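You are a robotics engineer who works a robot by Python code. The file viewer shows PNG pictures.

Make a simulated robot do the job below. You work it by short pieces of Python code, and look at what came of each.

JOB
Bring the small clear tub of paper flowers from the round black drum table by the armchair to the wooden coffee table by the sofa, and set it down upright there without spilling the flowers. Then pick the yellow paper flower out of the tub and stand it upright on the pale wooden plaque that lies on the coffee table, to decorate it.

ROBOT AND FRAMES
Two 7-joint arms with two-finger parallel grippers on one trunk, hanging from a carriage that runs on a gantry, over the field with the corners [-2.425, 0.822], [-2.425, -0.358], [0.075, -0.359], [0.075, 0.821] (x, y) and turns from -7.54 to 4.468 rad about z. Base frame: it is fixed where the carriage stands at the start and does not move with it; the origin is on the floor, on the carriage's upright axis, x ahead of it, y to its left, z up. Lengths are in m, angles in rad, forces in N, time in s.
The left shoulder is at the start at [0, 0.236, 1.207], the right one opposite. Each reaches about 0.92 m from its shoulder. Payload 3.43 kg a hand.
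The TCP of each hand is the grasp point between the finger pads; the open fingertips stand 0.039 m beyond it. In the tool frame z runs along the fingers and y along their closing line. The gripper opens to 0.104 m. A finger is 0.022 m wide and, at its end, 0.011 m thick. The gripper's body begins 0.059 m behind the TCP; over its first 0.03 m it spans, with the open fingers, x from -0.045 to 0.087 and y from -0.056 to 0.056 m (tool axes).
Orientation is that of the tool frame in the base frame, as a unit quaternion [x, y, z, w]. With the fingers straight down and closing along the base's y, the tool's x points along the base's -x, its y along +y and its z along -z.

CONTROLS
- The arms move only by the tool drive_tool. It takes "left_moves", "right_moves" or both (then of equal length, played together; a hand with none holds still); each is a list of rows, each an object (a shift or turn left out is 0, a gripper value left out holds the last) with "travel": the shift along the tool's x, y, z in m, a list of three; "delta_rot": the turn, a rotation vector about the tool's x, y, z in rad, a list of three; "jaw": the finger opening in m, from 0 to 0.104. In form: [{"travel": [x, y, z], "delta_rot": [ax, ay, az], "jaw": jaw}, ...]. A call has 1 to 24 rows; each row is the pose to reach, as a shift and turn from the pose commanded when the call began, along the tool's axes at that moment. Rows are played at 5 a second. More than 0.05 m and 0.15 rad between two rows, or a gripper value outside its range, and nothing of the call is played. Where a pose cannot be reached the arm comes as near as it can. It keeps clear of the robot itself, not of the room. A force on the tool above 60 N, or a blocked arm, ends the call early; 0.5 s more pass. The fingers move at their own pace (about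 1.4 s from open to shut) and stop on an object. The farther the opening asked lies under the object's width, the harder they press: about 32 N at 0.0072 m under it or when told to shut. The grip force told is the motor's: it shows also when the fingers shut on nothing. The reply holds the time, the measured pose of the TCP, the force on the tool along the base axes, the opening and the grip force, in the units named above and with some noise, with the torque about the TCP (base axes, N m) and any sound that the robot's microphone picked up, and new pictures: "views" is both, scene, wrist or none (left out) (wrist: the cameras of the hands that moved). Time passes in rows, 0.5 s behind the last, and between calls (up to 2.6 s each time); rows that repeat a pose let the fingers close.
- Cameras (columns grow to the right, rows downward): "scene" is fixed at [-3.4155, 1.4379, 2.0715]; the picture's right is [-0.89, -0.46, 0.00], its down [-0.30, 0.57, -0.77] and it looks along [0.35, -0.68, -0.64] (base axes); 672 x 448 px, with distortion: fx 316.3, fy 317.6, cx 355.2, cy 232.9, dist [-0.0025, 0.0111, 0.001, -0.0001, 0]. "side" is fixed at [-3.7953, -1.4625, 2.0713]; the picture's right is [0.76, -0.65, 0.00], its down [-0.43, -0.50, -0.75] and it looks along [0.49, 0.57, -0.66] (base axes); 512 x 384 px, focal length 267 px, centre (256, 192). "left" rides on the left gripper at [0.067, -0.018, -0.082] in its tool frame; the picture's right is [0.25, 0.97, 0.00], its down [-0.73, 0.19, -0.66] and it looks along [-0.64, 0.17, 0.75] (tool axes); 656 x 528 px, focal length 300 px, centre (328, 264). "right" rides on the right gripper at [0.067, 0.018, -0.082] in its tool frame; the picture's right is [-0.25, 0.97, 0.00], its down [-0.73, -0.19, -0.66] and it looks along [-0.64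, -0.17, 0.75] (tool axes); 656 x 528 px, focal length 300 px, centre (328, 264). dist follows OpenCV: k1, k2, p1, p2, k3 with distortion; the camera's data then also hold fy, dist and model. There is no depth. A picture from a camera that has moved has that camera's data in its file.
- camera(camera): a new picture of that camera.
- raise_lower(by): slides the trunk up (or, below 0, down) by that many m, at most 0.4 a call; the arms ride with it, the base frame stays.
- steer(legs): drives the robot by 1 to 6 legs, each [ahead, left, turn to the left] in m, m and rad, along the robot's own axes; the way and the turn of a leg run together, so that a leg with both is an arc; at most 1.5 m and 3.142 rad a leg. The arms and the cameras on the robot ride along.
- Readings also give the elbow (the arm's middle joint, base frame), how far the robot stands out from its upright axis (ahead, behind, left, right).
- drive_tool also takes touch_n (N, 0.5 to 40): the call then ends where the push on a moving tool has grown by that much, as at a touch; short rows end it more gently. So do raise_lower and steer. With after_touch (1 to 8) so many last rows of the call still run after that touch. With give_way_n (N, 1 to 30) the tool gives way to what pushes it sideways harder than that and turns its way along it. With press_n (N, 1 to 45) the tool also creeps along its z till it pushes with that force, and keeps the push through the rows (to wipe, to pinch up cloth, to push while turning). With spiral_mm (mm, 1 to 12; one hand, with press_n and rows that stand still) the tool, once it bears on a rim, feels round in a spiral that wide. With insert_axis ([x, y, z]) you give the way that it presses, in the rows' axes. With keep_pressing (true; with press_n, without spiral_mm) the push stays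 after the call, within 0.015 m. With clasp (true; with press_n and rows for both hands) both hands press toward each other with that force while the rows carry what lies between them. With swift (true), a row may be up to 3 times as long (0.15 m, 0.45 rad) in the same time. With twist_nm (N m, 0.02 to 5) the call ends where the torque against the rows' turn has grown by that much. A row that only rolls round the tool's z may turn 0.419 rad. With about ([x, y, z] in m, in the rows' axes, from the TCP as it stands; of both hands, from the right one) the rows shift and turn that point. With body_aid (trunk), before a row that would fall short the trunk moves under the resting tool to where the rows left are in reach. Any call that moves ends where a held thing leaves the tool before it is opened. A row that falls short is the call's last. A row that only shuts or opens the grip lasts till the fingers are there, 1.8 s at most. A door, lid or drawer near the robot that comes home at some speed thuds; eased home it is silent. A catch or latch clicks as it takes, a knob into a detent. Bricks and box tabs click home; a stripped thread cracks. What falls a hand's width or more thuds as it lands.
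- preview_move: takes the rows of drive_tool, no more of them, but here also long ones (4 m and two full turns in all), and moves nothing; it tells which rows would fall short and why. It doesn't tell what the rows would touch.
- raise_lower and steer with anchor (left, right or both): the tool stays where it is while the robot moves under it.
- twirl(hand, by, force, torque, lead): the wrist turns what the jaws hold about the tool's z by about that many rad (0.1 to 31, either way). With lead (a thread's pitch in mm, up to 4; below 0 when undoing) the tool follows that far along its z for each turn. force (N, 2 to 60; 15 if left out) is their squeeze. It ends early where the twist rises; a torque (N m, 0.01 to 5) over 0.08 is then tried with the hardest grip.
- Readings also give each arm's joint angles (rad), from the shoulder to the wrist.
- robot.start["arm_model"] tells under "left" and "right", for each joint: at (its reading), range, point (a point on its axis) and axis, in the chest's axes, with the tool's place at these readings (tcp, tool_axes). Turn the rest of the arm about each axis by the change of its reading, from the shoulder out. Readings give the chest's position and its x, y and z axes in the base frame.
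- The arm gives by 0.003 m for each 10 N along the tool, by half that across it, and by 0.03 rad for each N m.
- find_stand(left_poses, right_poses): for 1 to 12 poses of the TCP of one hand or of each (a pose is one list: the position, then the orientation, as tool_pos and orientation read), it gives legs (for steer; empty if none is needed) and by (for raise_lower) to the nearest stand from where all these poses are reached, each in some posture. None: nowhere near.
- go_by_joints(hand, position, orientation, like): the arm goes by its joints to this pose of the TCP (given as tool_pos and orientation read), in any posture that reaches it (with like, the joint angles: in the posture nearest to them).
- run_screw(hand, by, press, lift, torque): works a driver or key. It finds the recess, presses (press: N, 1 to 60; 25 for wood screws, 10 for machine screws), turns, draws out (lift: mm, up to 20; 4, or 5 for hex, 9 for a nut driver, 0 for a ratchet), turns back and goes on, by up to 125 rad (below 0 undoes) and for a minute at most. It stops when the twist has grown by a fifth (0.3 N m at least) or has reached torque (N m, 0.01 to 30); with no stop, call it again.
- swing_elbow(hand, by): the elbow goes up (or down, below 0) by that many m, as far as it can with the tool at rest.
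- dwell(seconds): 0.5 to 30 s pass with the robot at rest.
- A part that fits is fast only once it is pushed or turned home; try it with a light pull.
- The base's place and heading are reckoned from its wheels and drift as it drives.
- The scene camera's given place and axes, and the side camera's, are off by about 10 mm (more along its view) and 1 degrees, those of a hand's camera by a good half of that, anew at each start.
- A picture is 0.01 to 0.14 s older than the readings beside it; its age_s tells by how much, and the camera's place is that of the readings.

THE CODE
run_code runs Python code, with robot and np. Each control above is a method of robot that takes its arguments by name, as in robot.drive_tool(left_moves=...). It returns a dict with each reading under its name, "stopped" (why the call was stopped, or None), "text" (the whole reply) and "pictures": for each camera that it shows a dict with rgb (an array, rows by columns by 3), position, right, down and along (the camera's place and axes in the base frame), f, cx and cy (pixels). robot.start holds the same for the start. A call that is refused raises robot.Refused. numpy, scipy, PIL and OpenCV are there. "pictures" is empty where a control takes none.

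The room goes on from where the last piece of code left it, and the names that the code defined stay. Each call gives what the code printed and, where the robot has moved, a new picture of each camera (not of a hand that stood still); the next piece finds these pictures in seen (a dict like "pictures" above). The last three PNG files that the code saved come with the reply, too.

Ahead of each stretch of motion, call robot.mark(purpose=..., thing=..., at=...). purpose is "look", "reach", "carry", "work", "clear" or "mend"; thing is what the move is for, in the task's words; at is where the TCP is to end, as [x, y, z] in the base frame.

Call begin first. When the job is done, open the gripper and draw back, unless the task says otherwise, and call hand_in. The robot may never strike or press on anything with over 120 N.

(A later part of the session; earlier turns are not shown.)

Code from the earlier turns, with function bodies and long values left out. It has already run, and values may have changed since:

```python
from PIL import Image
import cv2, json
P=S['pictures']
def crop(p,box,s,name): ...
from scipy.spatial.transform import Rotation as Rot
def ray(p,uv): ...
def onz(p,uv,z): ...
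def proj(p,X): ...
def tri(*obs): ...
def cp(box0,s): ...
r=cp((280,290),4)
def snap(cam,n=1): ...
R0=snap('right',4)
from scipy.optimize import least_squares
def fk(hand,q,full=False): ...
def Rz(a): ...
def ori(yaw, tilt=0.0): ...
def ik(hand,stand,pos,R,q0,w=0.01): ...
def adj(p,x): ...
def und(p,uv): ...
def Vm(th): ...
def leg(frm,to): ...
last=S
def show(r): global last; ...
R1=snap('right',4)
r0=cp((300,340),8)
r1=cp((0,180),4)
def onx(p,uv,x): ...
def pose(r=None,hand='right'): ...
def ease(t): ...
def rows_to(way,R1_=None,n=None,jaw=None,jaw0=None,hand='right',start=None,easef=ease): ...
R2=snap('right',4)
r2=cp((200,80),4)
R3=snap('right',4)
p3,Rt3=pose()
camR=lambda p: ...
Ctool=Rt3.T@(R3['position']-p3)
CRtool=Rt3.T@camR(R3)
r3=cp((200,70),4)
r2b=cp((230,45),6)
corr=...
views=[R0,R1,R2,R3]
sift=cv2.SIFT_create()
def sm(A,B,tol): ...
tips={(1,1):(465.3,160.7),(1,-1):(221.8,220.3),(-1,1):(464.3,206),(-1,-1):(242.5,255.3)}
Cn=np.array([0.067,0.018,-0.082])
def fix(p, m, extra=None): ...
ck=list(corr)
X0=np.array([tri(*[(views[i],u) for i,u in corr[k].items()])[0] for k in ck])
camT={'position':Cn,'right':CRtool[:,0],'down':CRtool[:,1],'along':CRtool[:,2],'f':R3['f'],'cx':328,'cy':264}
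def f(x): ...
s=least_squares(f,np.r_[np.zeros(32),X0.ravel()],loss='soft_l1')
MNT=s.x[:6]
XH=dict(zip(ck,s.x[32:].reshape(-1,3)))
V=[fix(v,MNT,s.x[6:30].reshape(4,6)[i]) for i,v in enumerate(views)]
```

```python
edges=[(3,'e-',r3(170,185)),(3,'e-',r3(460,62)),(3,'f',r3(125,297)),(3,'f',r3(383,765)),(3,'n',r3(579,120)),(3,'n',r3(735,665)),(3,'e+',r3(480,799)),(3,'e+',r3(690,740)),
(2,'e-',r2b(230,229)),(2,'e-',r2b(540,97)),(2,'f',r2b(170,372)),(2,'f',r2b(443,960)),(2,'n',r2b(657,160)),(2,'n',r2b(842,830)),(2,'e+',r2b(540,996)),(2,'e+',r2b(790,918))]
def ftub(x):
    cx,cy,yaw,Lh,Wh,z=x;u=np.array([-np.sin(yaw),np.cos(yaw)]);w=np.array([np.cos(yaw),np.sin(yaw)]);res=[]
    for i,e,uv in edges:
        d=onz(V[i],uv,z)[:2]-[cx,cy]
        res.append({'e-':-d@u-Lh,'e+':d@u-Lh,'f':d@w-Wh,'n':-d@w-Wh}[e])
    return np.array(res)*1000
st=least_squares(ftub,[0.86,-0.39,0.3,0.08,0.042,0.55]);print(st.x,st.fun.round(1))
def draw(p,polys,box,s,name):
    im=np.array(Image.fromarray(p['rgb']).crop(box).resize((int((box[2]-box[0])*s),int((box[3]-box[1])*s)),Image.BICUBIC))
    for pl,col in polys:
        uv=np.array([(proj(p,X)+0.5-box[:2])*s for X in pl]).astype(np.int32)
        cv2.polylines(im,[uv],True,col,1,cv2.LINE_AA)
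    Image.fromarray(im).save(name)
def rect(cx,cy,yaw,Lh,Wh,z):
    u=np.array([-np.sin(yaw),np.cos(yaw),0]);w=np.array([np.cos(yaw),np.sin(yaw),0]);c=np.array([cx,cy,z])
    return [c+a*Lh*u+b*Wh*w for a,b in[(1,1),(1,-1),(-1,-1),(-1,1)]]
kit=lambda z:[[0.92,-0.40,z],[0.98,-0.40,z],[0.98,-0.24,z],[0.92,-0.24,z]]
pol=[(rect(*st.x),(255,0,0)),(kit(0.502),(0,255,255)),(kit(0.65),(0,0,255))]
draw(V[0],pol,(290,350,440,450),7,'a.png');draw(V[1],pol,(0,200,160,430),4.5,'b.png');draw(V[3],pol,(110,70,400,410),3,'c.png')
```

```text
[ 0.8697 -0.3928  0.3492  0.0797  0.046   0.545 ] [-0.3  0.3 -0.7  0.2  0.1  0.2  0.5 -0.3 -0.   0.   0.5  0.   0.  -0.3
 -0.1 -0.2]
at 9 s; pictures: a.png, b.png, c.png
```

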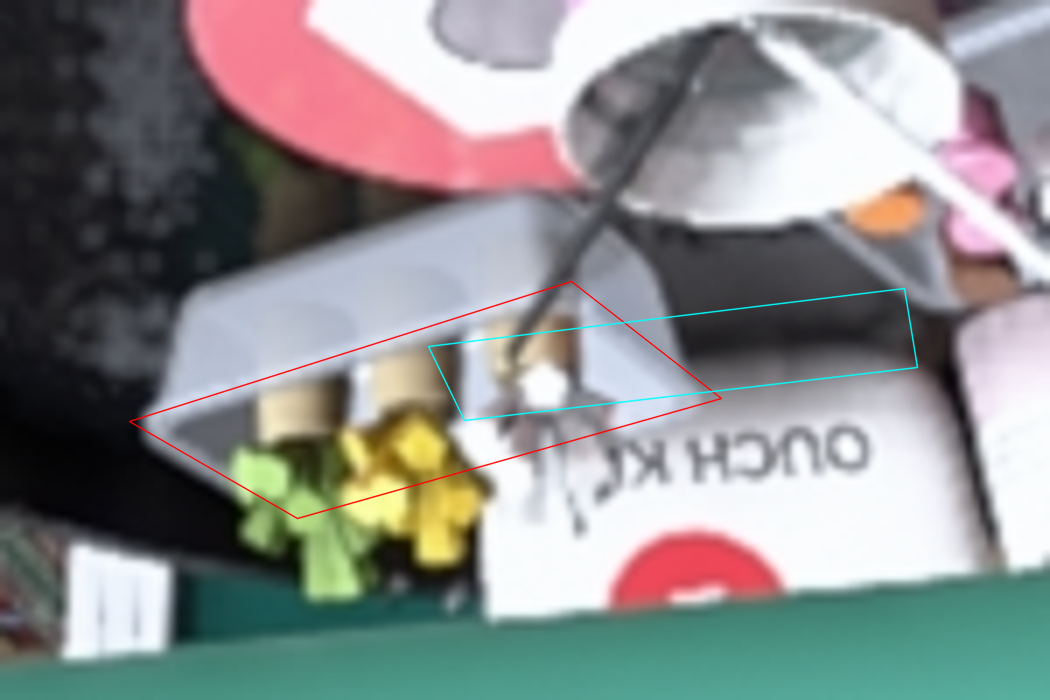

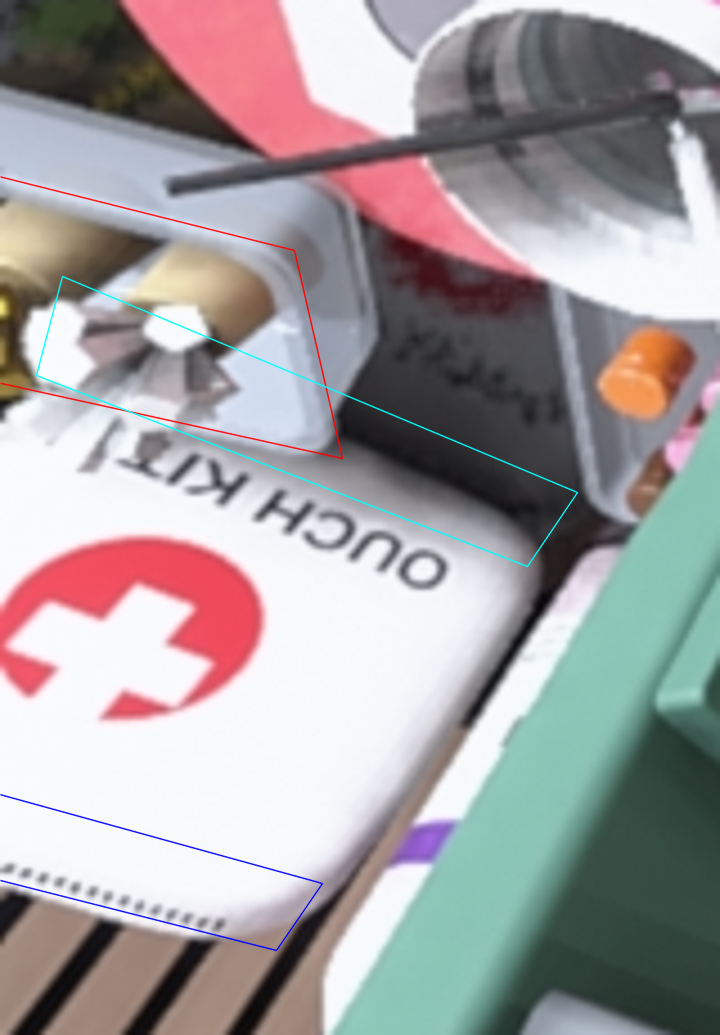

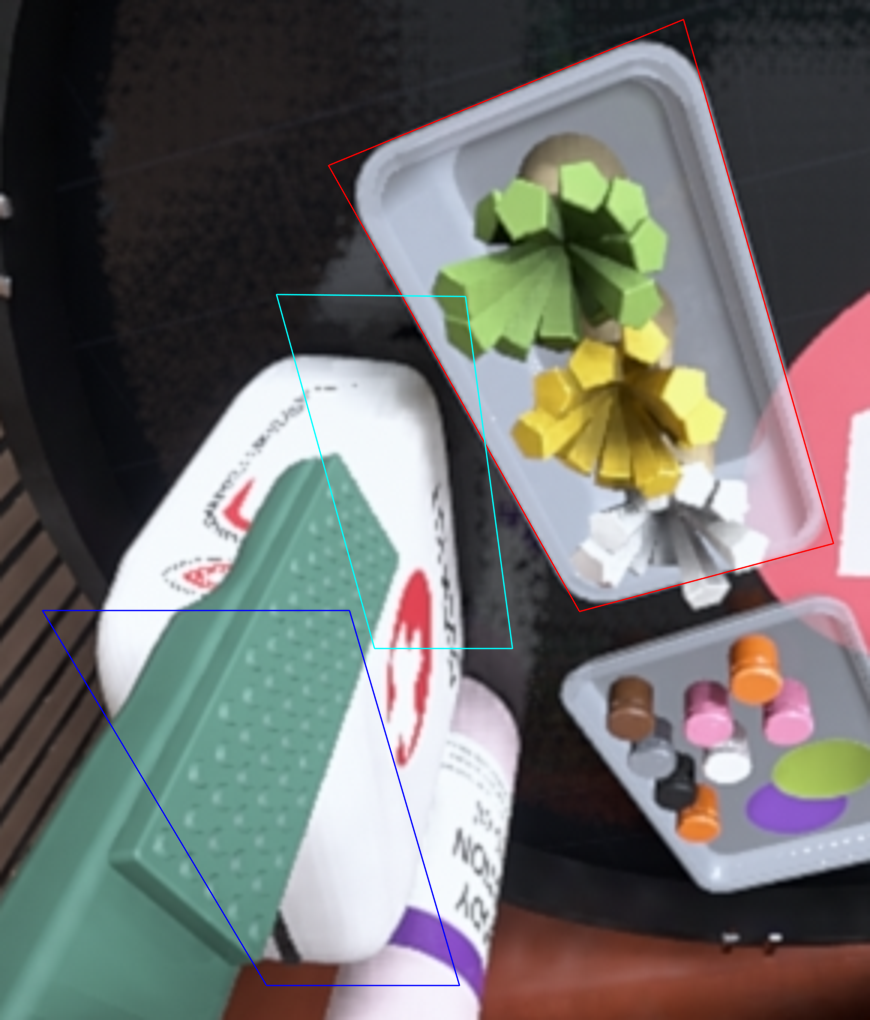

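```python
for x in (0.93,0.95,0.97): print(onx(V[0],(359,430),x),onx(V[0],(359,438),x))
# zipper mark on the kit's end
print(tri((V[2],r2(148,388)),(V[3],(110+240/3,70+505/3))), tri((V[2],r2(200,282)),(V[3],r3(113,513))))
for z in(0.52,0.54,0.56): print(onz(V[3],r3(190,490),z),onz(V[2],r2(265,270),z))
cT=np.array([*st.x[:2],st.x[5]]);yawT=st.x[2]
uT=np.array([-np.sin(yawT),np.cos(yawT),0]);wT=np.array([np.cos(yawT),np.sin(yawT),0])
Rg=ori(np.pi/2+yawT,0.36);zt=Rg[:,2]
G=cT-0.05*uT-0.011*zt;print(G,Rg)
pre=G-0.048*zt
rows=rows_to([pre-0.04*zt,pre],Rg,n=9)
print(robot.preview_move(right_moves=rows+rows_to([G],Rg,n=1))['text'])
p0,R0_=pose()
for r_ in rows: 
    p=p0+R0_@r_['travel'];R=R0_@Rot.from_rotvec(r_['delta_rot']).as_matrix();t=p+R@[-0.011,-0.052,0.039]
    print(p,'far tip',t,'w',round((t-cT)@wT,3),'s',round((t-cT)@uT,3))
```

```text
[ 0.93   -0.3869  0.5687] [ 0.93   -0.3882  0.585 ]
[ 0.95   -0.3905  0.5613] [ 0.95   -0.3918  0.5781]
[ 0.97  -0.394  0.554] [ 0.97   -0.3953  0.5711]
(array([ 0.9595, -0.3839,  0.5981]), [0.0043, 0.0043]) (array([ 0.9558, -0.3802,  0.5224]), [0.0015, 0.0015])
[ 0.9359 -0.3842  0.52  ] [ 0.9367 -0.384   0.52  ]
[ 0.9302 -0.3948  0.54  ] [ 0.9328 -0.3912  0.54  ]
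[ 0.9245 -0.4053  0.56  ] [ 0.9289 -0.3985  0.56  ]
[ 0.8881 -0.4434  0.5553] [[ 0.3202 -0.9397 -0.1205]
 [-0.8794 -0.3421  0.331 ]
 [-0.3523  0.     -0.9359]]
right hand would fall short: row 6, 7, 8, 9, 10 (row 6: the arm is stretched; short by 0.005 m and 0.017 rad; the last pose is in reach with the trunk moved by -0.1 m; with body_aid the robot looks for a place from which the rows are in reach)
[ 0.8573 -0.4522  0.6981] far tip [ 0.9041 -0.4269  0.6591] w 0.021 s -0.044
[ 0.8658 -0.4574  0.6899] far tip [ 0.9121 -0.4306  0.6513] w 0.027 s -0.05
[ 0.8774 -0.4642  0.6778] far tip [ 0.9228 -0.4352  0.6398] w 0.035 s -0.058
[ 0.8888 -0.4704  0.663 ] far tip [ 0.9333 -0.4388  0.6259] w 0.044 s -0.065
[ 0.8968 -0.4731  0.6466] far tip [ 0.9401 -0.4389  0.6106] w 0.05 s -0.067
[ 0.899  -0.4708  0.6298] far tip [ 0.9413 -0.4343  0.5949] w 0.053 s -0.064
[ 0.8972 -0.4656  0.6148] far tip [ 0.9386 -0.4271  0.581 ] w 0.053 s -0.056
[ 0.8948 -0.461   0.6042] far tip [ 0.9357 -0.4212  0.5712] w 0.052 s -0.049
[ 0.8939 -0.4593  0.6002] far tip [ 0.9345 -0.4189  0.5675] w 0.052 s -0.047
at 9 s; pictures: scene, side
```

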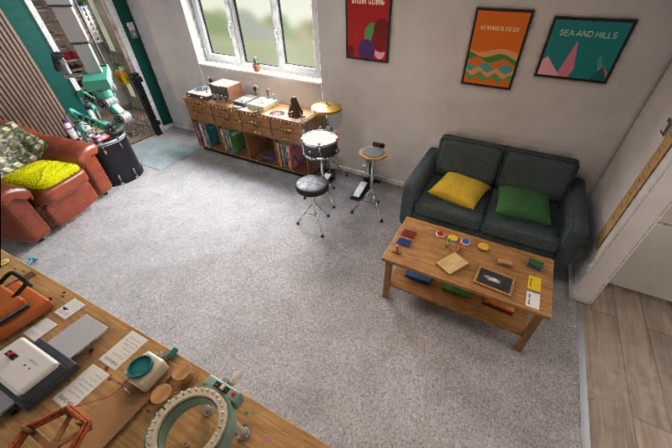

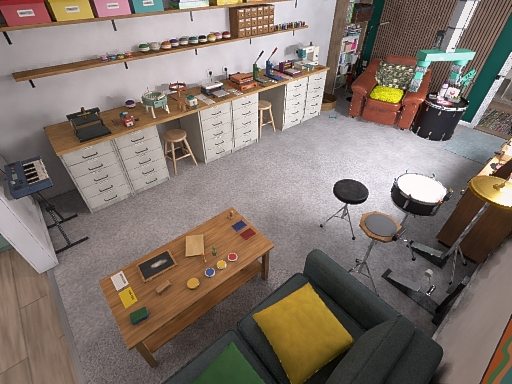

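```python
L3=snap('left',2);L1=dict(L3);L1['position']=L3['position']+[-0.0025,-0.0006,0.1192]
for k,(u,v) in {'panel corner':((232,52),(222,59)),'inner corner':((286,187),(277,228)),'outer corner':((108,30),(38,38)),'seam mid':((200,130),(163,160)),'panel2':((277,106),(271,120))}.items(): print(k,*tri((L1,u),(L3,v)))
print(tri((V[0],(502,68)),(V[1],(410,133))),tri((V[0],(440,108)),(V[1],(372,97))))
for z in (0.58,0.6,0.62): print(z,[onz(L3,u,z) for u in[(35,38),(100,100),(163,160),(277,228)]],[onz(P['left'],u,z) for u in[(215,162),(300,165),(400,138)]])
q=np.array(last['right_joint angles'])
for zc in(1.084,1.03,1.0,0.98,0.95):
    for t in (0.36,0.25):
        print(zc,t,ik('right',(0.063,-0.286,0.99,zc),G,ori(np.pi/2+yawT,t),q))
```

```text
panel corner [ 0.5142 -0.0705 -0.066 ] [0.0018, 0.0018]
inner corner [0.3685 0.105  0.4904] [0.0006, 0.0006]
outer corner [ 0.4937 -0.1467  0.4753] [0.0003, 0.0003]
seam mid [ 0.4448 -0.0178  0.4984] [0.0024, 0.0024]
panel2 [0.4101 0.055  0.1342] [0.0002, 0.0002]
(array([ 0.4648,  0.1408, -0.1091]), [0.0051, 0.0051]) (array([ 0.4613, -0.0638,  0.0736]), [0.0014, 0.0014])
0.58 [array([ 0.4164, -0.1283,  0.58  ]), array([ 0.4053, -0.0873,  0.58  ]), array([ 0.3915, -0.0367,  0.58  ]), array([0.3323, 0.0527, 0.58  ])] [array([ 0.4394, -0.1294,  0.58  ]), array([ 0.4169, -0.0283,  0.58  ]), array([0.356 , 0.0776, 0.58  ])]
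0.6 [array([ 0.4011, -0.1247,  0.6   ]), array([ 0.3909, -0.0871,  0.6   ]), array([ 0.3783, -0.0408,  0.6   ]), array([0.3241, 0.0411, 0.6   ])] [array([ 0.4295, -0.124 ,  0.6   ]), array([ 0.4083, -0.0285,  0.6   ]), array([0.3508, 0.0715, 0.6   ])]
0.62 [array([ 0.3858, -0.1211,  0.62  ]), array([ 0.3766, -0.0869,  0.62  ]), array([ 0.3651, -0.0449,  0.62  ]), array([0.3159, 0.0295, 0.62  ])] [array([ 0.4196, -0.1186,  0.62  ]), array([ 0.3996, -0.0288,  0.62  ]), array([0.3455, 0.0653, 0.62  ])]
1.084 0.36 (array([ 1.1386,  1.1058, -0.2278,  0.3279,  0.7955, -1.6041, -1.678 ]), np.float64(0.021824790388768365), np.float64(0.049337906086076855))
1.084 0.25 (array([ 1.109 ,  1.1088, -0.2275,  0.328 ,  0.6834, -1.5481, -1.6525]), np.float64(0.013415816347158611), np.float64(0.0298270479023341))
1.03 0.36 (array([ 1.1398,  1.1754, -0.2265,  0.328 ,  0.8507, -1.739 , -1.5994]), np.float64(0.006446799846708302), np.float64(0.014985794487806969))
1.03 0.25 (array([ 1.1098,  1.0186, -0.0452,  0.368 ,  0.7666, -1.7566, -1.5355]), np.float64(5.1198122671274357e-05), np.float64(0.00010787478999102524))
1.0 0.36 (array([ 1.1401,  1.1   , -0.0902,  0.3477,  0.9073, -1.8639, -1.5167]), np.float64(7.443938055013262e-05), np.float64(0.00016772774657504221))
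1.0 0.25 (array([ 1.1098,  0.8674,  0.1521,  0.4386,  0.8398, -1.9139, -1.435 ]), np.float64(1.7121152127361754e-05), np.float64(3.3212365065446595e-05))
0.98 0.36 (array([ 1.1401,  0.9693,  0.0844,  0.3894,  0.9659, -1.9797, -1.4319]), np.float64(2.447018445171304e-05), np.float64(5.3296938180893466e-05))
0.98 0.25 (array([ 1.1098,  0.8169,  0.2315,  0.4676,  0.8821, -1.995 , -1.3803]), np.float64(1.1880689315964592e-05), np.float64(2.31538625146496e-05))
0.95 0.36 (array([ 1.1401,  0.8836,  0.224 ,  0.4226,  1.0363, -2.1033, -1.3367]), np.float64(1.2640905088471417e-05), np.float64(2.905240295309862e-05))
0.95 0.25 (array([ 1.1098,  0.7696,  0.3256,  0.4951,  0.9437, -2.1035, -1.3037]), np.float64(7.658696051520063e-06), np.float64(1.6432693109777625e-05))
at 9 s; pictures: none, as the robot has not moved
```

```python
rows=rows_to([pre+[0,0,0.10]],Rg,n=5)
pv=robot.preview_move(right_moves=rows)['text'];print(pv)
if 'every row' in pv:
    robot.mark(purpose='reach',thing='small clear tub of paper flowers',at=G.tolist())
    show(robot.drive_tool(right_moves=rows))
    R4=fix(snap('right',3),MNT)
    show(robot.raise_lower(by=-0.10))
    R5=fix(snap('right',3),MNT)
    p,R=pose()
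    fing=lambda p,R,sy,g=0.052:[p+R@[sx*0.011,sy*(g+t),0.039] for sx,t in[(1,0),(-1,0),(-1,.011),(1,.011)]]
    draw(R5,[(rect(*st.x),(255,0,0)),(fing(G,Rg,1),(0,255,0)),(fing(G,Rg,-1),(0,255,0))],(130,100,560,440),2.5,'a.png')
```

```text
every row is in reach
time_s: 10.3
left_tool_pos: [0.2584, -0.0197, 0.7361]
left_orientation: [-0.475, 0.88, 0.0, 0.001]
left_contact_force: [0.6, -1.1, -0.9]
left_moment: [0.01, 0.02, -0.01]
left_opening: 0.104
left_grip_force: 0.0
left_joint angles: [-0.653, -0.557, 1.281, 1.216, 1.002, -2.522, 1.655]
left_elbow: [-0.0876, -0.1423, 0.8503]
right_tool_pos: [0.8934, -0.4576, 0.699]
right_orientation: [0.808, -0.562, -0.147, -0.101]
right_contact_force: [0.0, -0.3, 0.1]
right_moment: [0.03, -0.01, -0.02]
right_opening: 0.1042
right_grip_force: 0.2
right_joint angles: [1.159, 0.965, 0.197, 0.34, 1.012, -2.077, -1.384]
right_elbow: [0.5539, -0.4636, 0.9607]
right joints allow a turn about the tool's z of: [4.363, -1.571]
trunk travel left (down, up): [-0.176, 0.464]
robot x, y, heading: [0.0657, -0.2871, 0.99]
stands out: [0.384, 0.158, 0.373, 0.915]
chest position: [0.0626, -0.2861, 1.0837]
chest axes: [[0.5488, 0.8359, 0.0], [-0.8359, 0.5488, -0.0004], [-0.0003, 0.0002, 1.0]]
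time_s: 12.2
left_tool_pos: [0.2568, -0.0205, 0.637]
left_orientation: [-0.475, 0.88, 0.001, 0.0]
left_contact_force: [1.2, -0.1, 0.3]
left_moment: [0.0, 0.04, 0.0]
left_opening: 0.104
left_grip_force: 0.1
left_joint angles: [-0.653, -0.555, 1.278, 1.216, 1.002, -2.522, 1.656]
left_elbow: [-0.0892, -0.1409, 0.749]
right_tool_pos: [0.8935, -0.4578, 0.5995]
right_orientation: [0.808, -0.562, -0.145, -0.102]
right_contact_force: [0.0, 0.2, 0.6]
right_moment: [0.0, 0.0, 0.0]
right_opening: 0.1042
right_grip_force: 0.0
right_joint angles: [1.159, 0.958, 0.199, 0.354, 1.014, -2.082, -1.377]
right_elbow: [0.5496, -0.4647, 0.8584]
trunk travel left (down, up): [-0.076, 0.564]
robot x, y, heading: [0.0657, -0.2871, 0.99]
stands out: [0.385, 0.158, 0.374, 0.914]
chest position: [0.062, -0.2871, 0.9838]
chest axes: [[0.5488, 0.8359, 0.0001], [-0.8359, 0.5488, -0.0002], [-0.0002, 0.0, 1.0]]
at 12 s; pictures: scene, right, left, side, a.png
```

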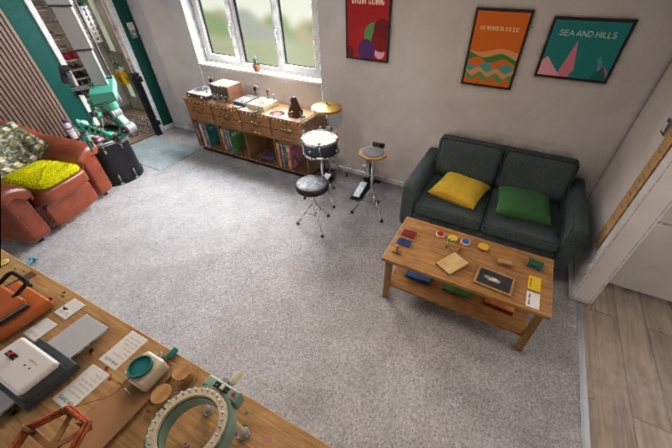

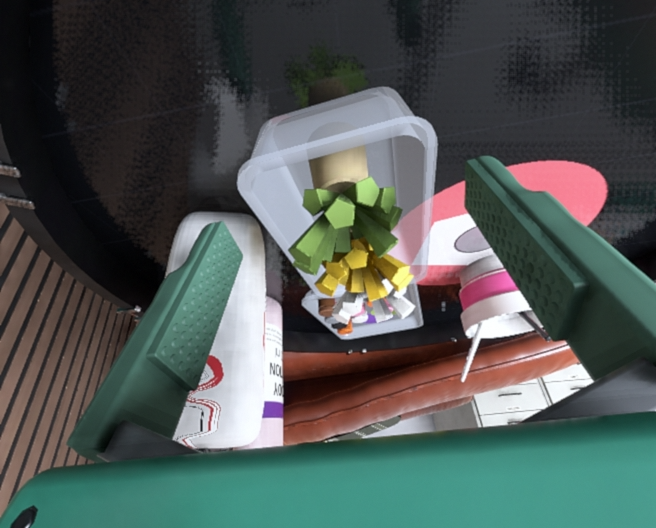

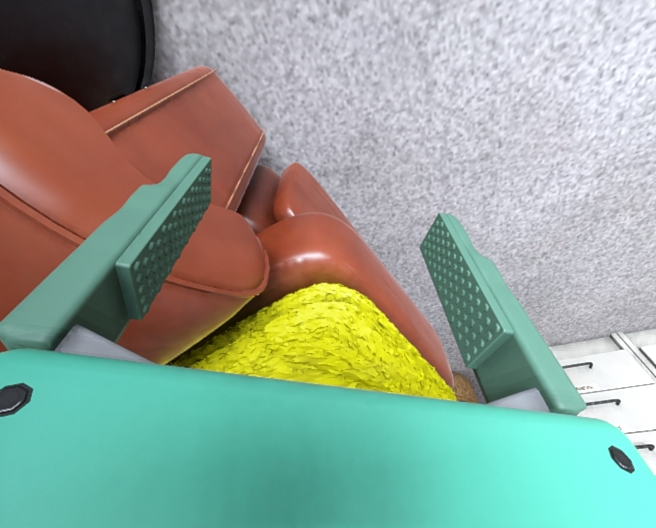

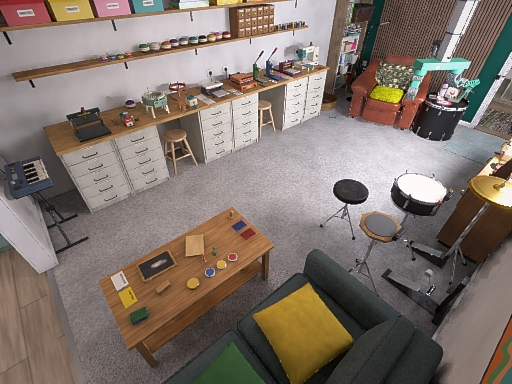

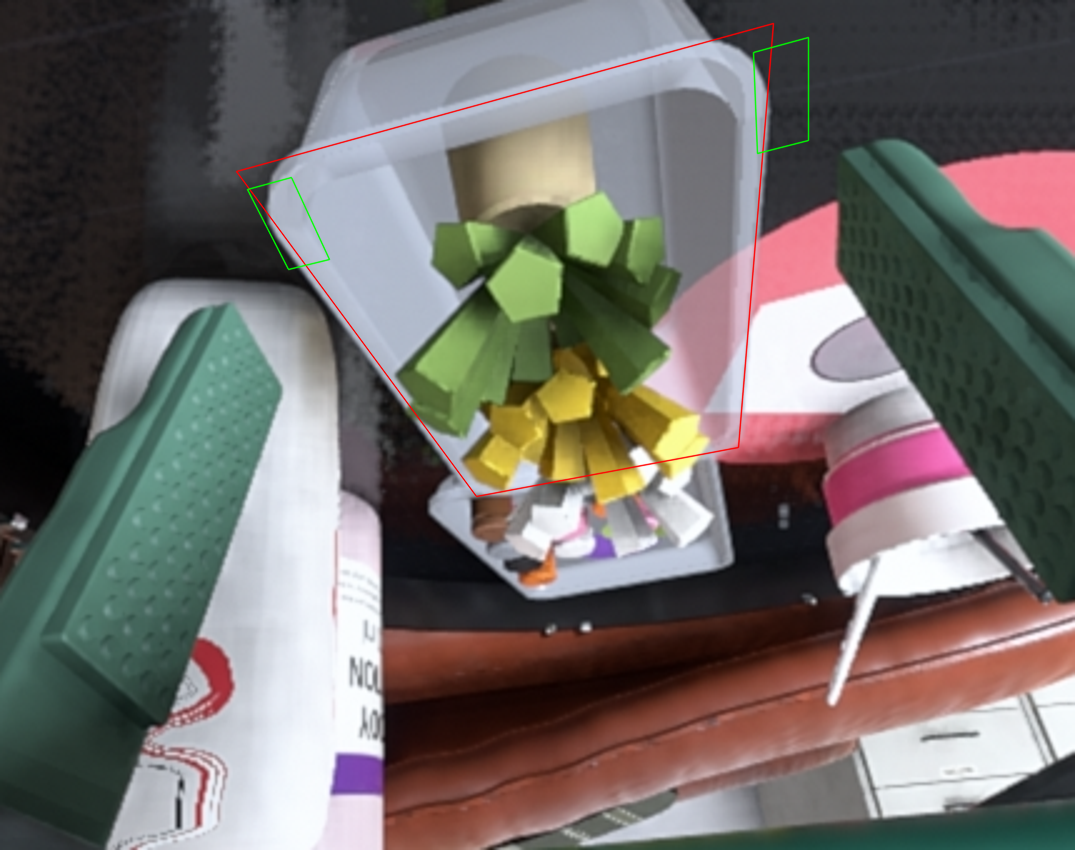

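```python
rows=rows_to([G],Rg,n=5)
pv=robot.preview_move(right_moves=rows)['text'];print(pv)
show(robot.drive_tool(right_moves=rows,touch_n=5))
if last['stopped'] is None:
    R6=fix(snap('right',2),MNT)
    show(robot.drive_tool(right_moves=[{'jaw':0.087}]))
    R7=fix(snap('right',3),MNT)
```

```text
every row is in reach
time_s: 14.6
left_tool_pos: [0.2567, -0.0205, 0.6367]
left_orientation: [-0.475, 0.88, 0.001, 0.0]
left_contact_force: [-0.5, -0.4, -0.5]
left_moment: [0.01, 0.03, 0.02]
left_opening: 0.104
left_grip_force: 0.1
left_joint angles: [-0.653, -0.555, 1.276, 1.216, 1.002, -2.522, 1.655]
left_elbow: [-0.0892, -0.1409, 0.749]
right_tool_pos: [0.8877, -0.4427, 0.5557]
right_orientation: [0.807, -0.562, -0.149, -0.103]
right_contact_force: [-0.1, -0.4, 0.5]
right_moment: [0.03, 0.0, 0.02]
right_opening: 0.1042
right_grip_force: 0.0
right_joint angles: [1.14, 1.014, 0.052, 0.339, 0.942, -1.934, -1.47]
right_elbow: [0.551, -0.4618, 0.8532]
right joints allow a turn about the tool's z of: [4.538, -1.571]
trunk travel left (down, up): [-0.076, 0.564]
robot x, y, heading: [0.0657, -0.2871, 0.99]
stands out: [0.387, 0.158, 0.374, 0.904]
chest position: [0.062, -0.2871, 0.9838]
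chest axes: [[0.5488, 0.8359, 0.0001], [-0.8359, 0.5488, -0.0002], [-0.0002, 0.0, 1.0]]
time_s: 15.3
left_tool_pos: [0.2565, -0.0205, 0.6366]
left_orientation: [-0.475, 0.88, 0.001, 0.0]
left_contact_force: [-0.6, 0.5, 0.7]
left_mean force: [-0.03, -0.09, 0.09]
left_moment: [0.0, -0.01, -0.01]
left_opening: 0.104
left_grip_force: 0.0
left_joint angles: [-0.653, -0.555, 1.276, 1.216, 1.002, -2.522, 1.655]
left_elbow: [-0.0892, -0.1409, 0.749]
right_tool_pos: [0.8874, -0.4428, 0.5555]
right_orientation: [0.805, -0.565, -0.149, -0.103]
right_contact_force: [-0.6, -0.1, 0.2]
right_mean force: [-0.16, -0.18, 0.06]
right_moment: [-0.02, 0.03, 0.0]
right_opening: 0.087
right_grip_force: 0.0
right_joint angles: [1.14, 1.0, 0.066, 0.344, 0.946, -1.937, -1.459]
right_elbow: [0.5508, -0.4612, 0.8529]
right joints allow a turn about the tool's z of: [4.538, -1.571]
trunk travel left (down, up): [-0.076, 0.564]
robot x, y, heading: [0.0657, -0.2871, 0.99]
stands out: [0.384, 0.158, 0.374, 0.903]
chest position: [0.0618, -0.2871, 0.9837]
chest axes: [[0.5488, 0.8359, 0.0], [-0.8359, 0.5488, 0.0], [0.0, 0.0, 1.0]]
at 15 s; pictures: scene, right, side
```

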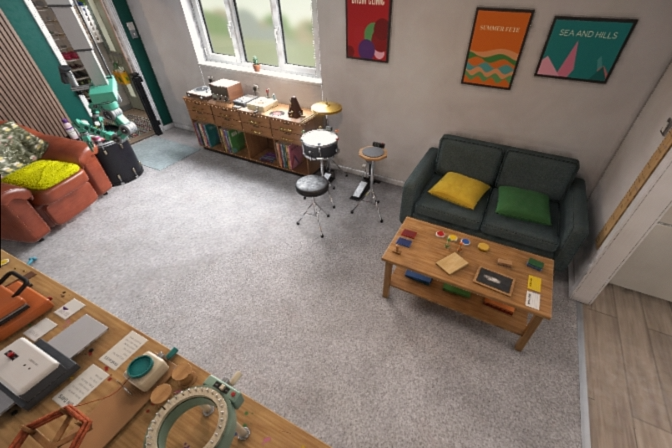

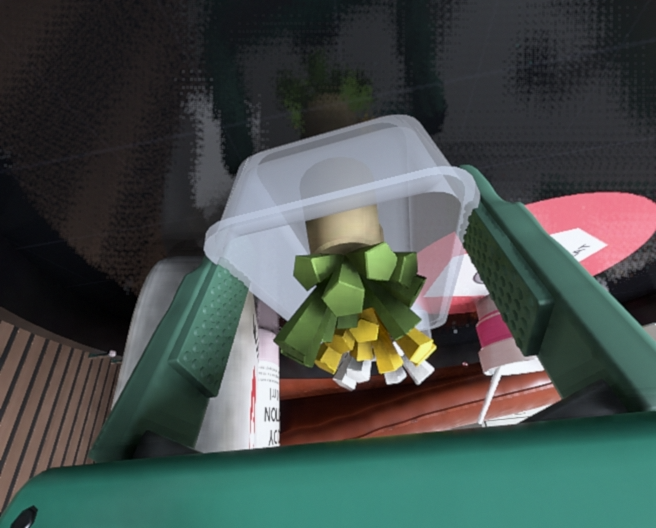

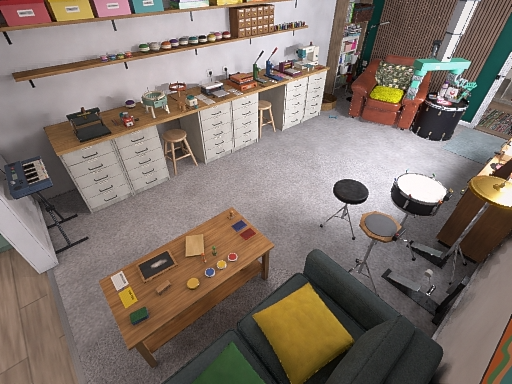

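```python
show(robot.drive_tool(right_moves=[{'jaw':0.079}]))
R7=fix(snap('right',3),MNT)
crop(R7,(150,100,540,410),2.8,'a.png')
```

```text
time_s: 16.6
left_tool_pos: [0.2564, -0.0204, 0.6366]
left_orientation: [-0.475, 0.88, 0.001, 0.0]
left_contact_force: [0.0, -0.5, -0.3]
left_mean force: [0.07, 0.0, 0.03]
left_moment: [-0.03, 0.02, 0.02]
left_opening: 0.104
left_grip_force: 0.1
left_joint angles: [-0.653, -0.555, 1.276, 1.216, 1.002, -2.522, 1.655]
left_elbow: [-0.0892, -0.1409, 0.749]
right_tool_pos: [0.8873, -0.4427, 0.5553]
right_orientation: [0.805, -0.565, -0.148, -0.103]
right_contact_force: [-0.3, 0.4, -0.4]
right_mean force: [-0.22, -0.14, -0.02]
right_moment: [0.0, -0.01, 0.0]
right_opening: 0.0852
right_grip_force: 18.4
right_joint angles: [1.14, 1.0, 0.066, 0.344, 0.946, -1.936, -1.459]
right_elbow: [0.5508, -0.4612, 0.8529]
right joints allow a turn about the tool's z of: [4.538, -1.571]
trunk travel left (down, up): [-0.076, 0.564]
robot x, y, heading: [0.0657, -0.2871, 0.99]
stands out: [0.384, 0.158, 0.374, 0.903]
chest position: [0.0617, -0.2871, 0.9838]
chest axes: [[0.5488, 0.8359, 0.0], [-0.8359, 0.5488, 0.0], [0.0, 0.0, 1.0]]
at 17 s; pictures: scene, side, a.png
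```

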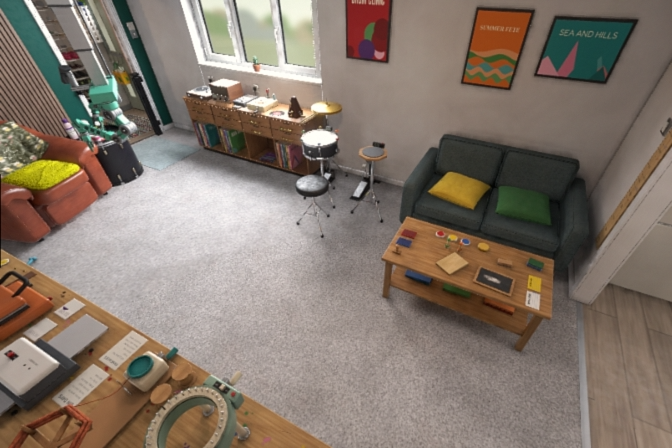

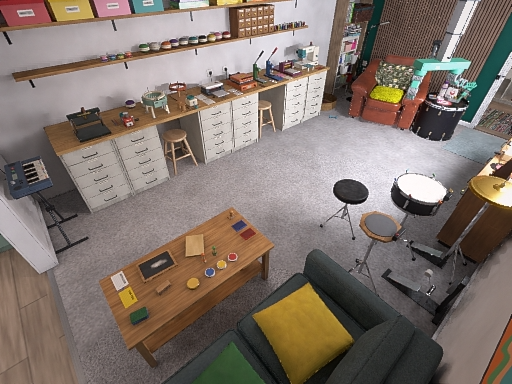

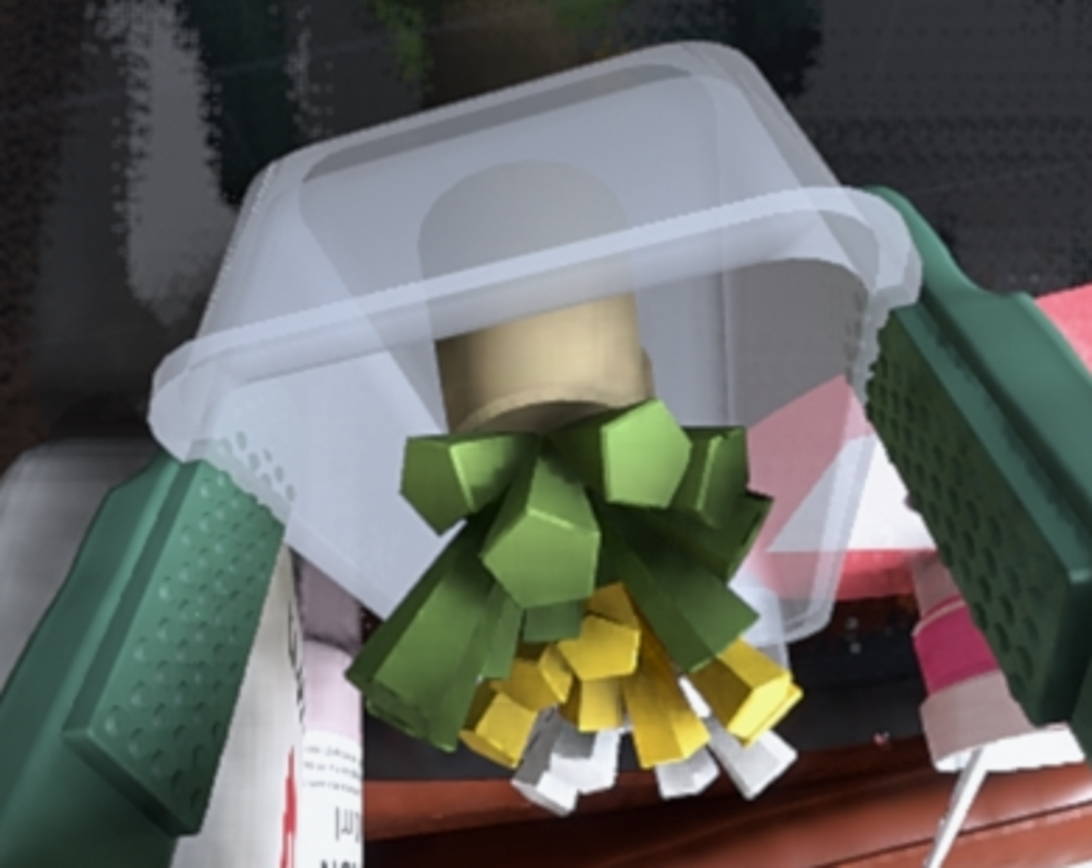

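```python
pG,RG=pose()
robot.mark(purpose='carry',thing='small clear tub of paper flowers',at=[-3.09,-0.27,0.513])
rows=rows_to([pG+[0,0,0.045]-0.008*uT],None,n=5)
show(robot.drive_tool(right_moves=rows))
R8=fix(snap('right',3),MNT)
crop(R8,(150,100,540,410),2.8,'a.png')
```

```text
time_s: 18.1
left_tool_pos: [0.2564, -0.0203, 0.636]
left_orientation: [-0.475, 0.88, 0.001, 0.0]
left_contact_force: [0.4, -0.7, 0.1]
left_moment: [-0.01, -0.01, 0.0]
left_opening: 0.104
left_grip_force: 0.1
left_joint angles: [-0.653, -0.553, 1.276, 1.216, 1.002, -2.522, 1.655]
left_elbow: [-0.0892, -0.1409, 0.749]
right_tool_pos: [0.8907, -0.4503, 0.5993]
right_orientation: [0.804, -0.566, -0.148, -0.103]
right_contact_force: [0.3, 0.6, -0.3]
right_moment: [-0.01, 0.0, -0.01]
right_opening: 0.0852
right_grip_force: 18.4
right_joint angles: [1.152, 0.908, 0.253, 0.361, 1.033, -2.098, -1.349]
right_elbow: [0.5444, -0.4621, 0.8525]
right joints allow a turn about the tool's z of: [4.363, -1.745]
trunk travel left (down, up): [-0.076, 0.564]
robot x, y, heading: [0.0657, -0.2871, 0.99]
stands out: [0.384, 0.158, 0.374, 0.908]
chest position: [0.0616, -0.2871, 0.9837]
chest axes: [[0.5488, 0.8359, -0.0001], [-0.8359, 0.5488, 0.0001], [0.0001, 0.0, 1.0]]
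at 18 s; pictures: scene, right, side, a.png
```

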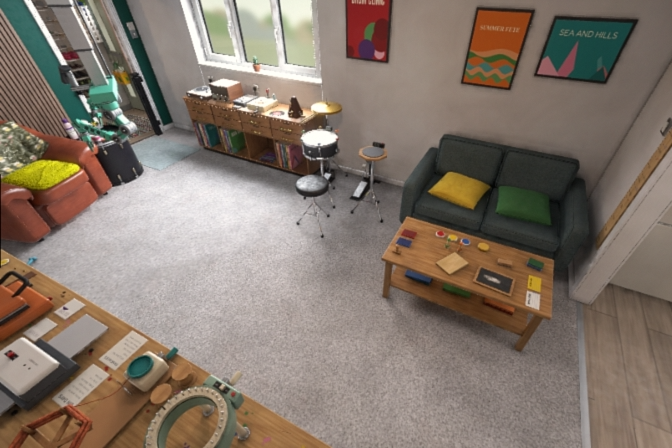

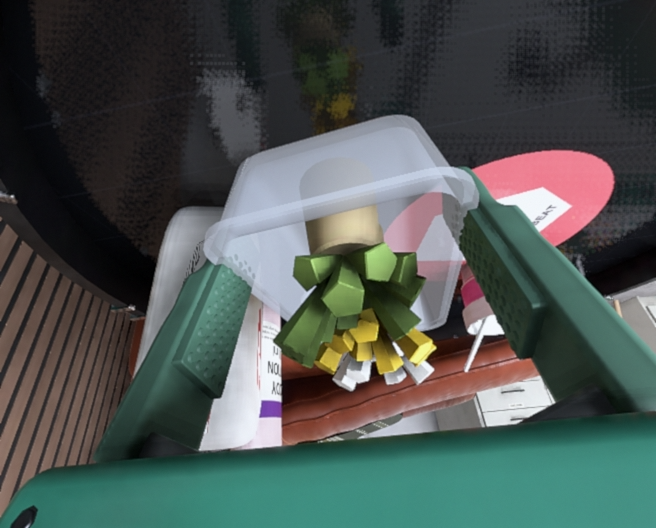

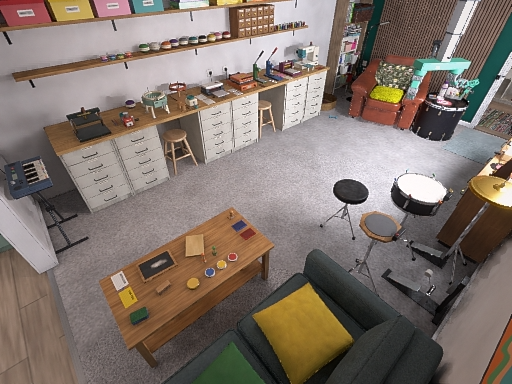

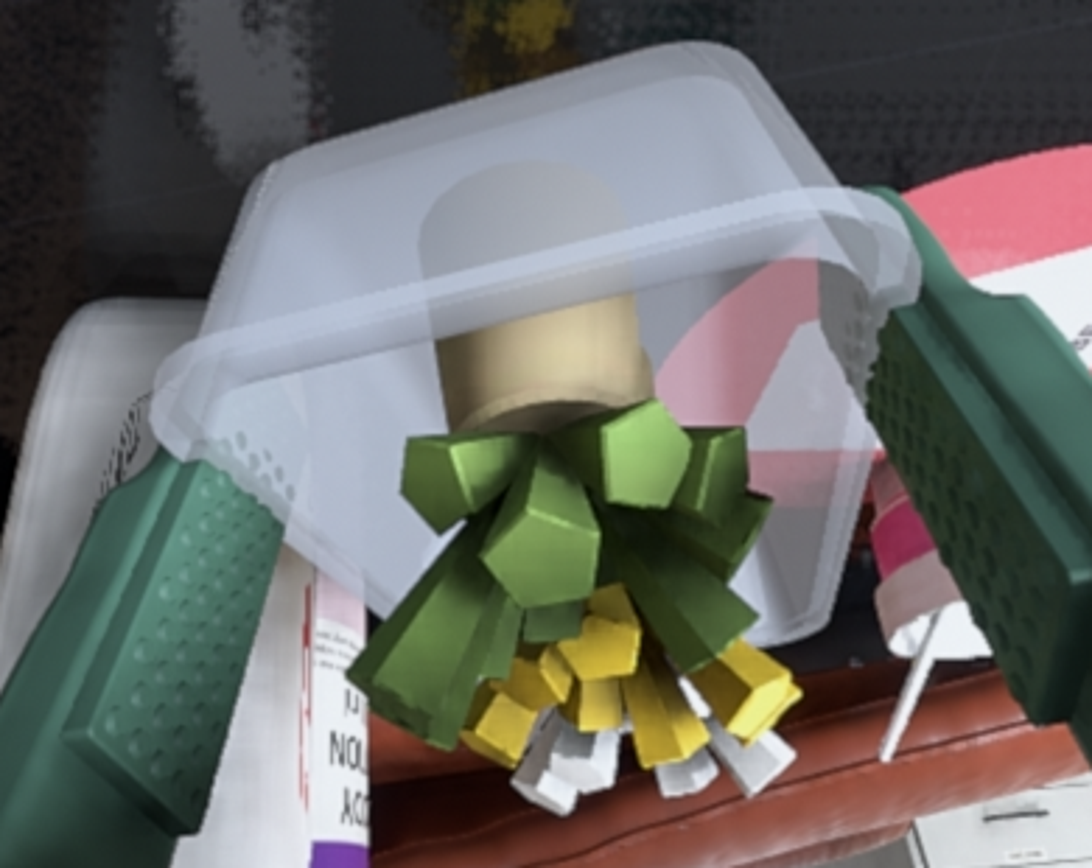

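```python
tubW=np.array(rect(*st.x)+rect(*st.x[:5],0.502))
tubT=(tubW-pG)@RG   # corners in the tool frame
FIN=[-2.422,-0.33,4.42]
now=last['robot x, y, heading']
rel=Rz(-FIN[2])@(np.array([-3.085,-0.27,0])-[FIN[0],FIN[1],0])
carry=Rz(now[2])@rel+[now[0],now[1],0.74];yawC=np.pi-FIN[2]+now[2];print(carry,yawC)
p0,R0_=pose()
yaw0=np.arctan2(-R0_[0,1],R0_[1,1]);print(yaw0)
n=24
rows=rows_to([[0.875,-0.485,0.68],[0.79,-0.53,0.735],carry],None,n=n)
dy=yawC-yaw0
tt=np.arange(1,n+1)/n
vel=np.minimum(np.clip((tt-0.06)/0.25,0,1),np.clip((1.02-tt)/0.18,0,1));fr=np.cumsum(vel)/vel.sum()
print('max step',abs(dy)*vel.max()/vel.sum())
q=np.array(last['right_joint angles'])
for r_,f_ in zip(rows,fr):
    r_['delta_rot']=(R0_.T@[0,0,dy*f_]).tolist()
    p=p0+R0_@r_['travel'];R=Rz(dy*f_)@R0_;C=p+tubT@R.T
    pts_=np.vstack([C[4+i]+(C[4+(i+1)%4]-C[4+i])*a for i in range(4) for a in np.linspace(0,1,10)])
    dk=np.linalg.norm(np.maximum(0,np.c_[0.925-pts_[:,0],-0.39-pts_[:,1],pts_[:,2]-0.665]),axis=1).min()
    q,e,er=ik('right',(0.062,-0.287,0.99,0.984),p,R,q)
    print(p,round(dk,3),q.round(2),round(e,4))
print(robot.preview_move(right_moves=rows)['text'])
```

```text
[ 0.6843 -0.5332  0.74  ] -0.2884073464102068
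1.9151591735697542
max step 0.12315014083345532
[ 0.8906 -0.4509  0.6008] 0.007 [ 1.15  0.91  0.25  0.36  1.04 -2.1  -1.34] 0.0
[ 0.8904 -0.4525  0.6052] 0.008 [ 1.15  0.9   0.28  0.36  1.05 -2.12 -1.32] 0.0
[ 0.89   -0.4551  0.6121] 0.009 [ 1.16  0.86  0.33  0.37  1.06 -2.14 -1.28] 0.0
[ 0.8894 -0.4585  0.6213] 0.006 [ 1.17  0.82  0.39  0.38  1.09 -2.16 -1.21] 0.0
[ 0.8884 -0.4628  0.6324] 0.004 [ 1.18  0.76  0.47  0.4   1.11 -2.19 -1.12] 0.0
[ 0.8866 -0.468   0.6449] 0.0 [ 1.19  0.69  0.56  0.42  1.14 -2.21 -1.02] 0.0
[ 0.8837 -0.4739  0.6584] 0.0 [ 1.2   0.61  0.66  0.45  1.15 -2.22 -0.89] 0.0
[ 0.8789 -0.4807  0.6722] 0.0 [ 1.22  0.53  0.76  0.48  1.17 -2.23 -0.77] 0.0
[ 0.8715 -0.4884  0.6856] 0.0 [ 1.23  0.44  0.85  0.52  1.18 -2.25 -0.64] 0.0
[ 0.8612 -0.4969  0.6982] 0.0 [ 1.25  0.35  0.95  0.57  1.18 -2.26 -0.52] 0.0
[ 0.8482 -0.5056  0.7093] 0.007 [ 1.26  0.25  1.05  0.62  1.18 -2.27 -0.39] 0.0
[ 0.833  -0.5141  0.719 ] 0.022 [ 1.28  0.14  1.14  0.68  1.18 -2.28 -0.28] 0.0
[ 0.8163 -0.5216  0.7268] 0.038 [ 1.3   0.03  1.22  0.75  1.16 -2.28 -0.16] 0.0
[ 0.7988 -0.5277  0.7327] 0.054 [ 1.31 -0.08  1.29  0.82  1.14 -2.28 -0.06] 0.0
[ 0.7812 -0.5319  0.7368] 0.067 [ 1.32 -0.19  1.35  0.9   1.11 -2.28  0.05] 0.0
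[ 0.7641 -0.5343  0.7393] 0.079 [ 1.32 -0.3   1.4   0.98  1.08 -2.27  0.15] 0.0
[ 0.7478 -0.5354  0.7406] 0.092 [ 1.32 -0.4   1.43  1.06  1.03 -2.25  0.26] 0.0
[ 0.7327 -0.5356  0.7411] 0.106 [ 1.31 -0.49  1.46  1.14  0.98 -2.24  0.36] 0.0
[ 0.719  -0.5352  0.7411] 0.121 [ 1.3  -0.57  1.48  1.22  0.93 -2.22  0.47] 0.0
[ 0.7073 -0.5347  0.7408] 0.137 [ 1.29 -0.64  1.49  1.28  0.87 -2.21  0.58] 0.0
[ 0.6976 -0.5341  0.7405] 0.151 [ 1.27 -0.7   1.5   1.33  0.83 -2.21  0.68] 0.0
[ 0.6904 -0.5336  0.7402] 0.162 [ 1.26 -0.73  1.5   1.36  0.79 -2.2   0.74] 0.0
[ 0.6858 -0.5333  0.7401] 0.169 [ 1.26 -0.76  1.51  1.38  0.78 -2.2   0.79] 0.0
[ 0.6843 -0.5332  0.74  ] 0.171 [ 1.25 -0.76  1.51  1.38  0.77 -2.2   0.8 ] 0.0
every row is in reach
at 18 s; pictures: scene, side
```

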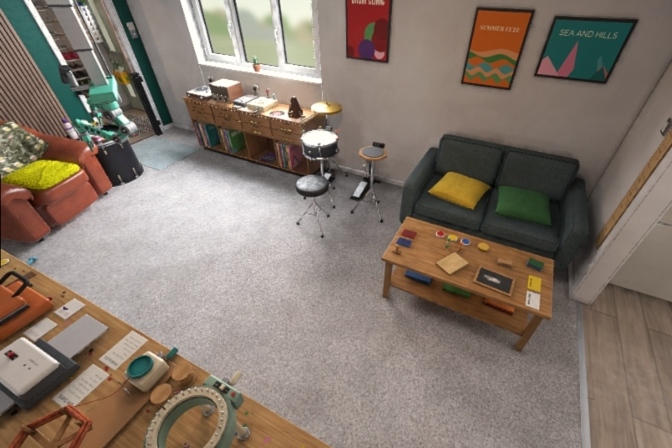

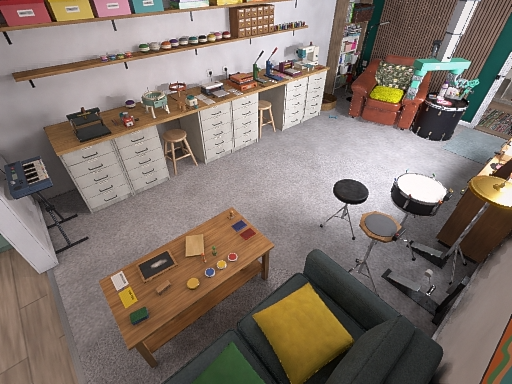

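```python
rows=rows_to([[0.866,-0.482,0.665],[0.785,-0.525,0.725],carry],None,n=n,easef=lambda t:ease(min(1,t*24/18)))
vel=np.array([0,0,0,0,.15,.4,.65,.85]+[1]*12+[.9,.7,.45,.2]);fr=np.cumsum(vel)/vel.sum()
print('max step',abs(dy)*vel.max()/vel.sum())
q=np.array(last['right_joint angles'])
for r_,f_ in zip(rows,fr):
    r_['delta_rot']=(R0_.T@[0,0,dy*f_]).tolist()
    p=p0+R0_@r_['travel'];R=Rz(dy*f_)@R0_;C=p+tubT@R.T
    pts_=np.vstack([C[4+i]+(C[4+(i+1)%4]-C[4+i])*a for i in range(4) for a in np.linspace(0,1,10)])
    dk=np.linalg.norm(np.maximum(0,np.c_[0.925-pts_[:,0],-0.39-pts_[:,1],pts_[:,2]-0.665]),axis=1).min()
    ds=np.linalg.norm(pts_-[0.719,-0.341,0.60],axis=1).min()
    print(p,round(dk,3),round(ds,3))
print(robot.preview_move(right_moves=rows)['text'])
mid=[-1.18,-0.30,(now[2]+FIN[2])/2]
legs=[leg(now,mid),leg(mid,FIN)];print(legs,[np.hypot(*l[:2]) for l in legs])
relT=Rz(-now[2])@(carry-[now[0],now[1],0]);relL=np.array([0.33,-0.017,0.6])
for fr0,l_ in zip([now,mid],legs):
    for a_ in np.linspace(0,1,9):
        xy=np.array(fr0[:2])+Rz(fr0[2])[:2,:2]@Vm(l_[2]*a_)@(np.array(l_[:2])*a_);th=fr0[2]+l_[2]*a_
        tc=Rz(th)@relT+[*xy,0];dirn=yawC+th-now[2]
        print(xy,round(th,2),'tub tip',(tc+0.13*np.array([np.cos(dirn),np.sin(dirn),0]))[:2],'left',(Rz(th)@relL+[*xy,0])[:2])
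```

```text
max step 0.1351881300601203
[ 0.8901 -0.4513  0.6016] 0.007 0.098
[ 0.8883 -0.4542  0.6082] 0.011 0.093
[ 0.8854 -0.4588  0.6184] 0.016 0.086
[ 0.8813 -0.4649  0.6317] 0.021 0.079
[ 0.8754 -0.4723  0.647 ] 0.027 0.074
[ 0.867  -0.4811  0.6634] 0.035 0.073
[ 0.8552 -0.4909  0.6796] 0.041 0.077
[ 0.8399 -0.5014  0.6947] 0.047 0.084
[ 0.8217 -0.5113  0.7078] 0.048 0.093
[ 0.8014 -0.5199  0.7186] 0.052 0.1
[ 0.7802 -0.5262  0.7265] 0.063 0.106
[ 0.7592 -0.53    0.7318] 0.078 0.111
[ 0.7392 -0.5319  0.7352] 0.095 0.115
[ 0.7212 -0.5328  0.7372] 0.112 0.12
[ 0.706  -0.5331  0.7385] 0.129 0.127
[ 0.6943 -0.5332  0.7393] 0.14 0.136
[ 0.6869 -0.5332  0.7398] 0.145 0.145
[ 0.6843 -0.5332  0.74  ] 0.142 0.156
[ 0.6843 -0.5332  0.74  ] 0.142 0.164
[ 0.6843 -0.5332  0.74  ] 0.146 0.17
[ 0.6843 -0.5332  0.74  ] 0.154 0.173
[ 0.6843 -0.5332  0.74  ] 0.162 0.173
[ 0.6843 -0.5332  0.74  ] 0.168 0.173
[ 0.6843 -0.5332  0.74  ] 0.171 0.172
every row is in reach
[[0.37181935183045645, 1.3628202249091756, 1.715], [1.299336289408614, -0.5443910753129536, 1.7149999999999999]] [np.float64(1.4126317976801728), np.float64(1.4087712503648488)]
[ 0.0657 -0.2871] 0.99 tub tip [ 0.8089 -0.5702] left [ 0.261  -0.0205]
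[-0.0645 -0.1683] 1.2 tub tip [ 0.7219 -0.2868] left [0.0696 0.1337]
[-0.2169 -0.0798] 1.42 tub tip [ 0.5767 -0.0283] left [-0.1501  0.2438]
[-0.3847 -0.0259] 1.63 tub tip [0.3798 0.1933] left [-0.3883  0.3045]
[-0.5601 -0.0088] 1.85 tub tip [0.1402 0.3679] left [-0.6339  0.3133]
[-0.7351 -0.0295] 2.06 tub tip [-0.131   0.4876] left [-0.8758  0.2695]
[-0.9017 -0.0869] 2.28 tub tip [-0.4214  0.5469] left [-1.1028  0.1753]
[-1.0523 -0.1785] 2.49 tub tip [-0.7179  0.543 ] left [-1.3045  0.035 ]
[-1.18 -0.3 ] 2.7 tub tip [-1.0067  0.4761] left [-1.4719 -0.1451]
[-1.18 -0.3 ] 2.7 tub tip [-1.0067  0.4761] left [-1.4719 -0.1451]
[-1.3114 -0.1833] 2.92 tub tip [-1.3072  0.612 ] left [-1.6296 -0.094 ]
[-1.4647 -0.0972] 3.13 tub tip [-1.6297  0.6807] left [-1.7945 -0.0776]
[-1.6327 -0.0457] 3.35 tub tip [-1.9595  0.6793] left [-1.9592 -0.0967]
[-1.8079 -0.0311] 3.56 tub tip [-2.2814  0.6078] left [-2.116  -0.1505]
[-1.9821 -0.0542] 3.78 tub tip [-2.5807  0.4694] left [-2.2578 -0.2363]
[-2.1475 -0.1137] 3.99 tub tip [-2.8437  0.2705] left [-2.3781 -0.3503]
[-2.2964 -0.2071] 4.21 tub tip [-3.0585  0.0202] left [-2.4714 -0.4874]
[-2.422 -0.33 ] 4.42 tub tip [-3.215 -0.27 ] left [-2.5334 -0.6411]
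at 18 s; pictures: scene, side
```

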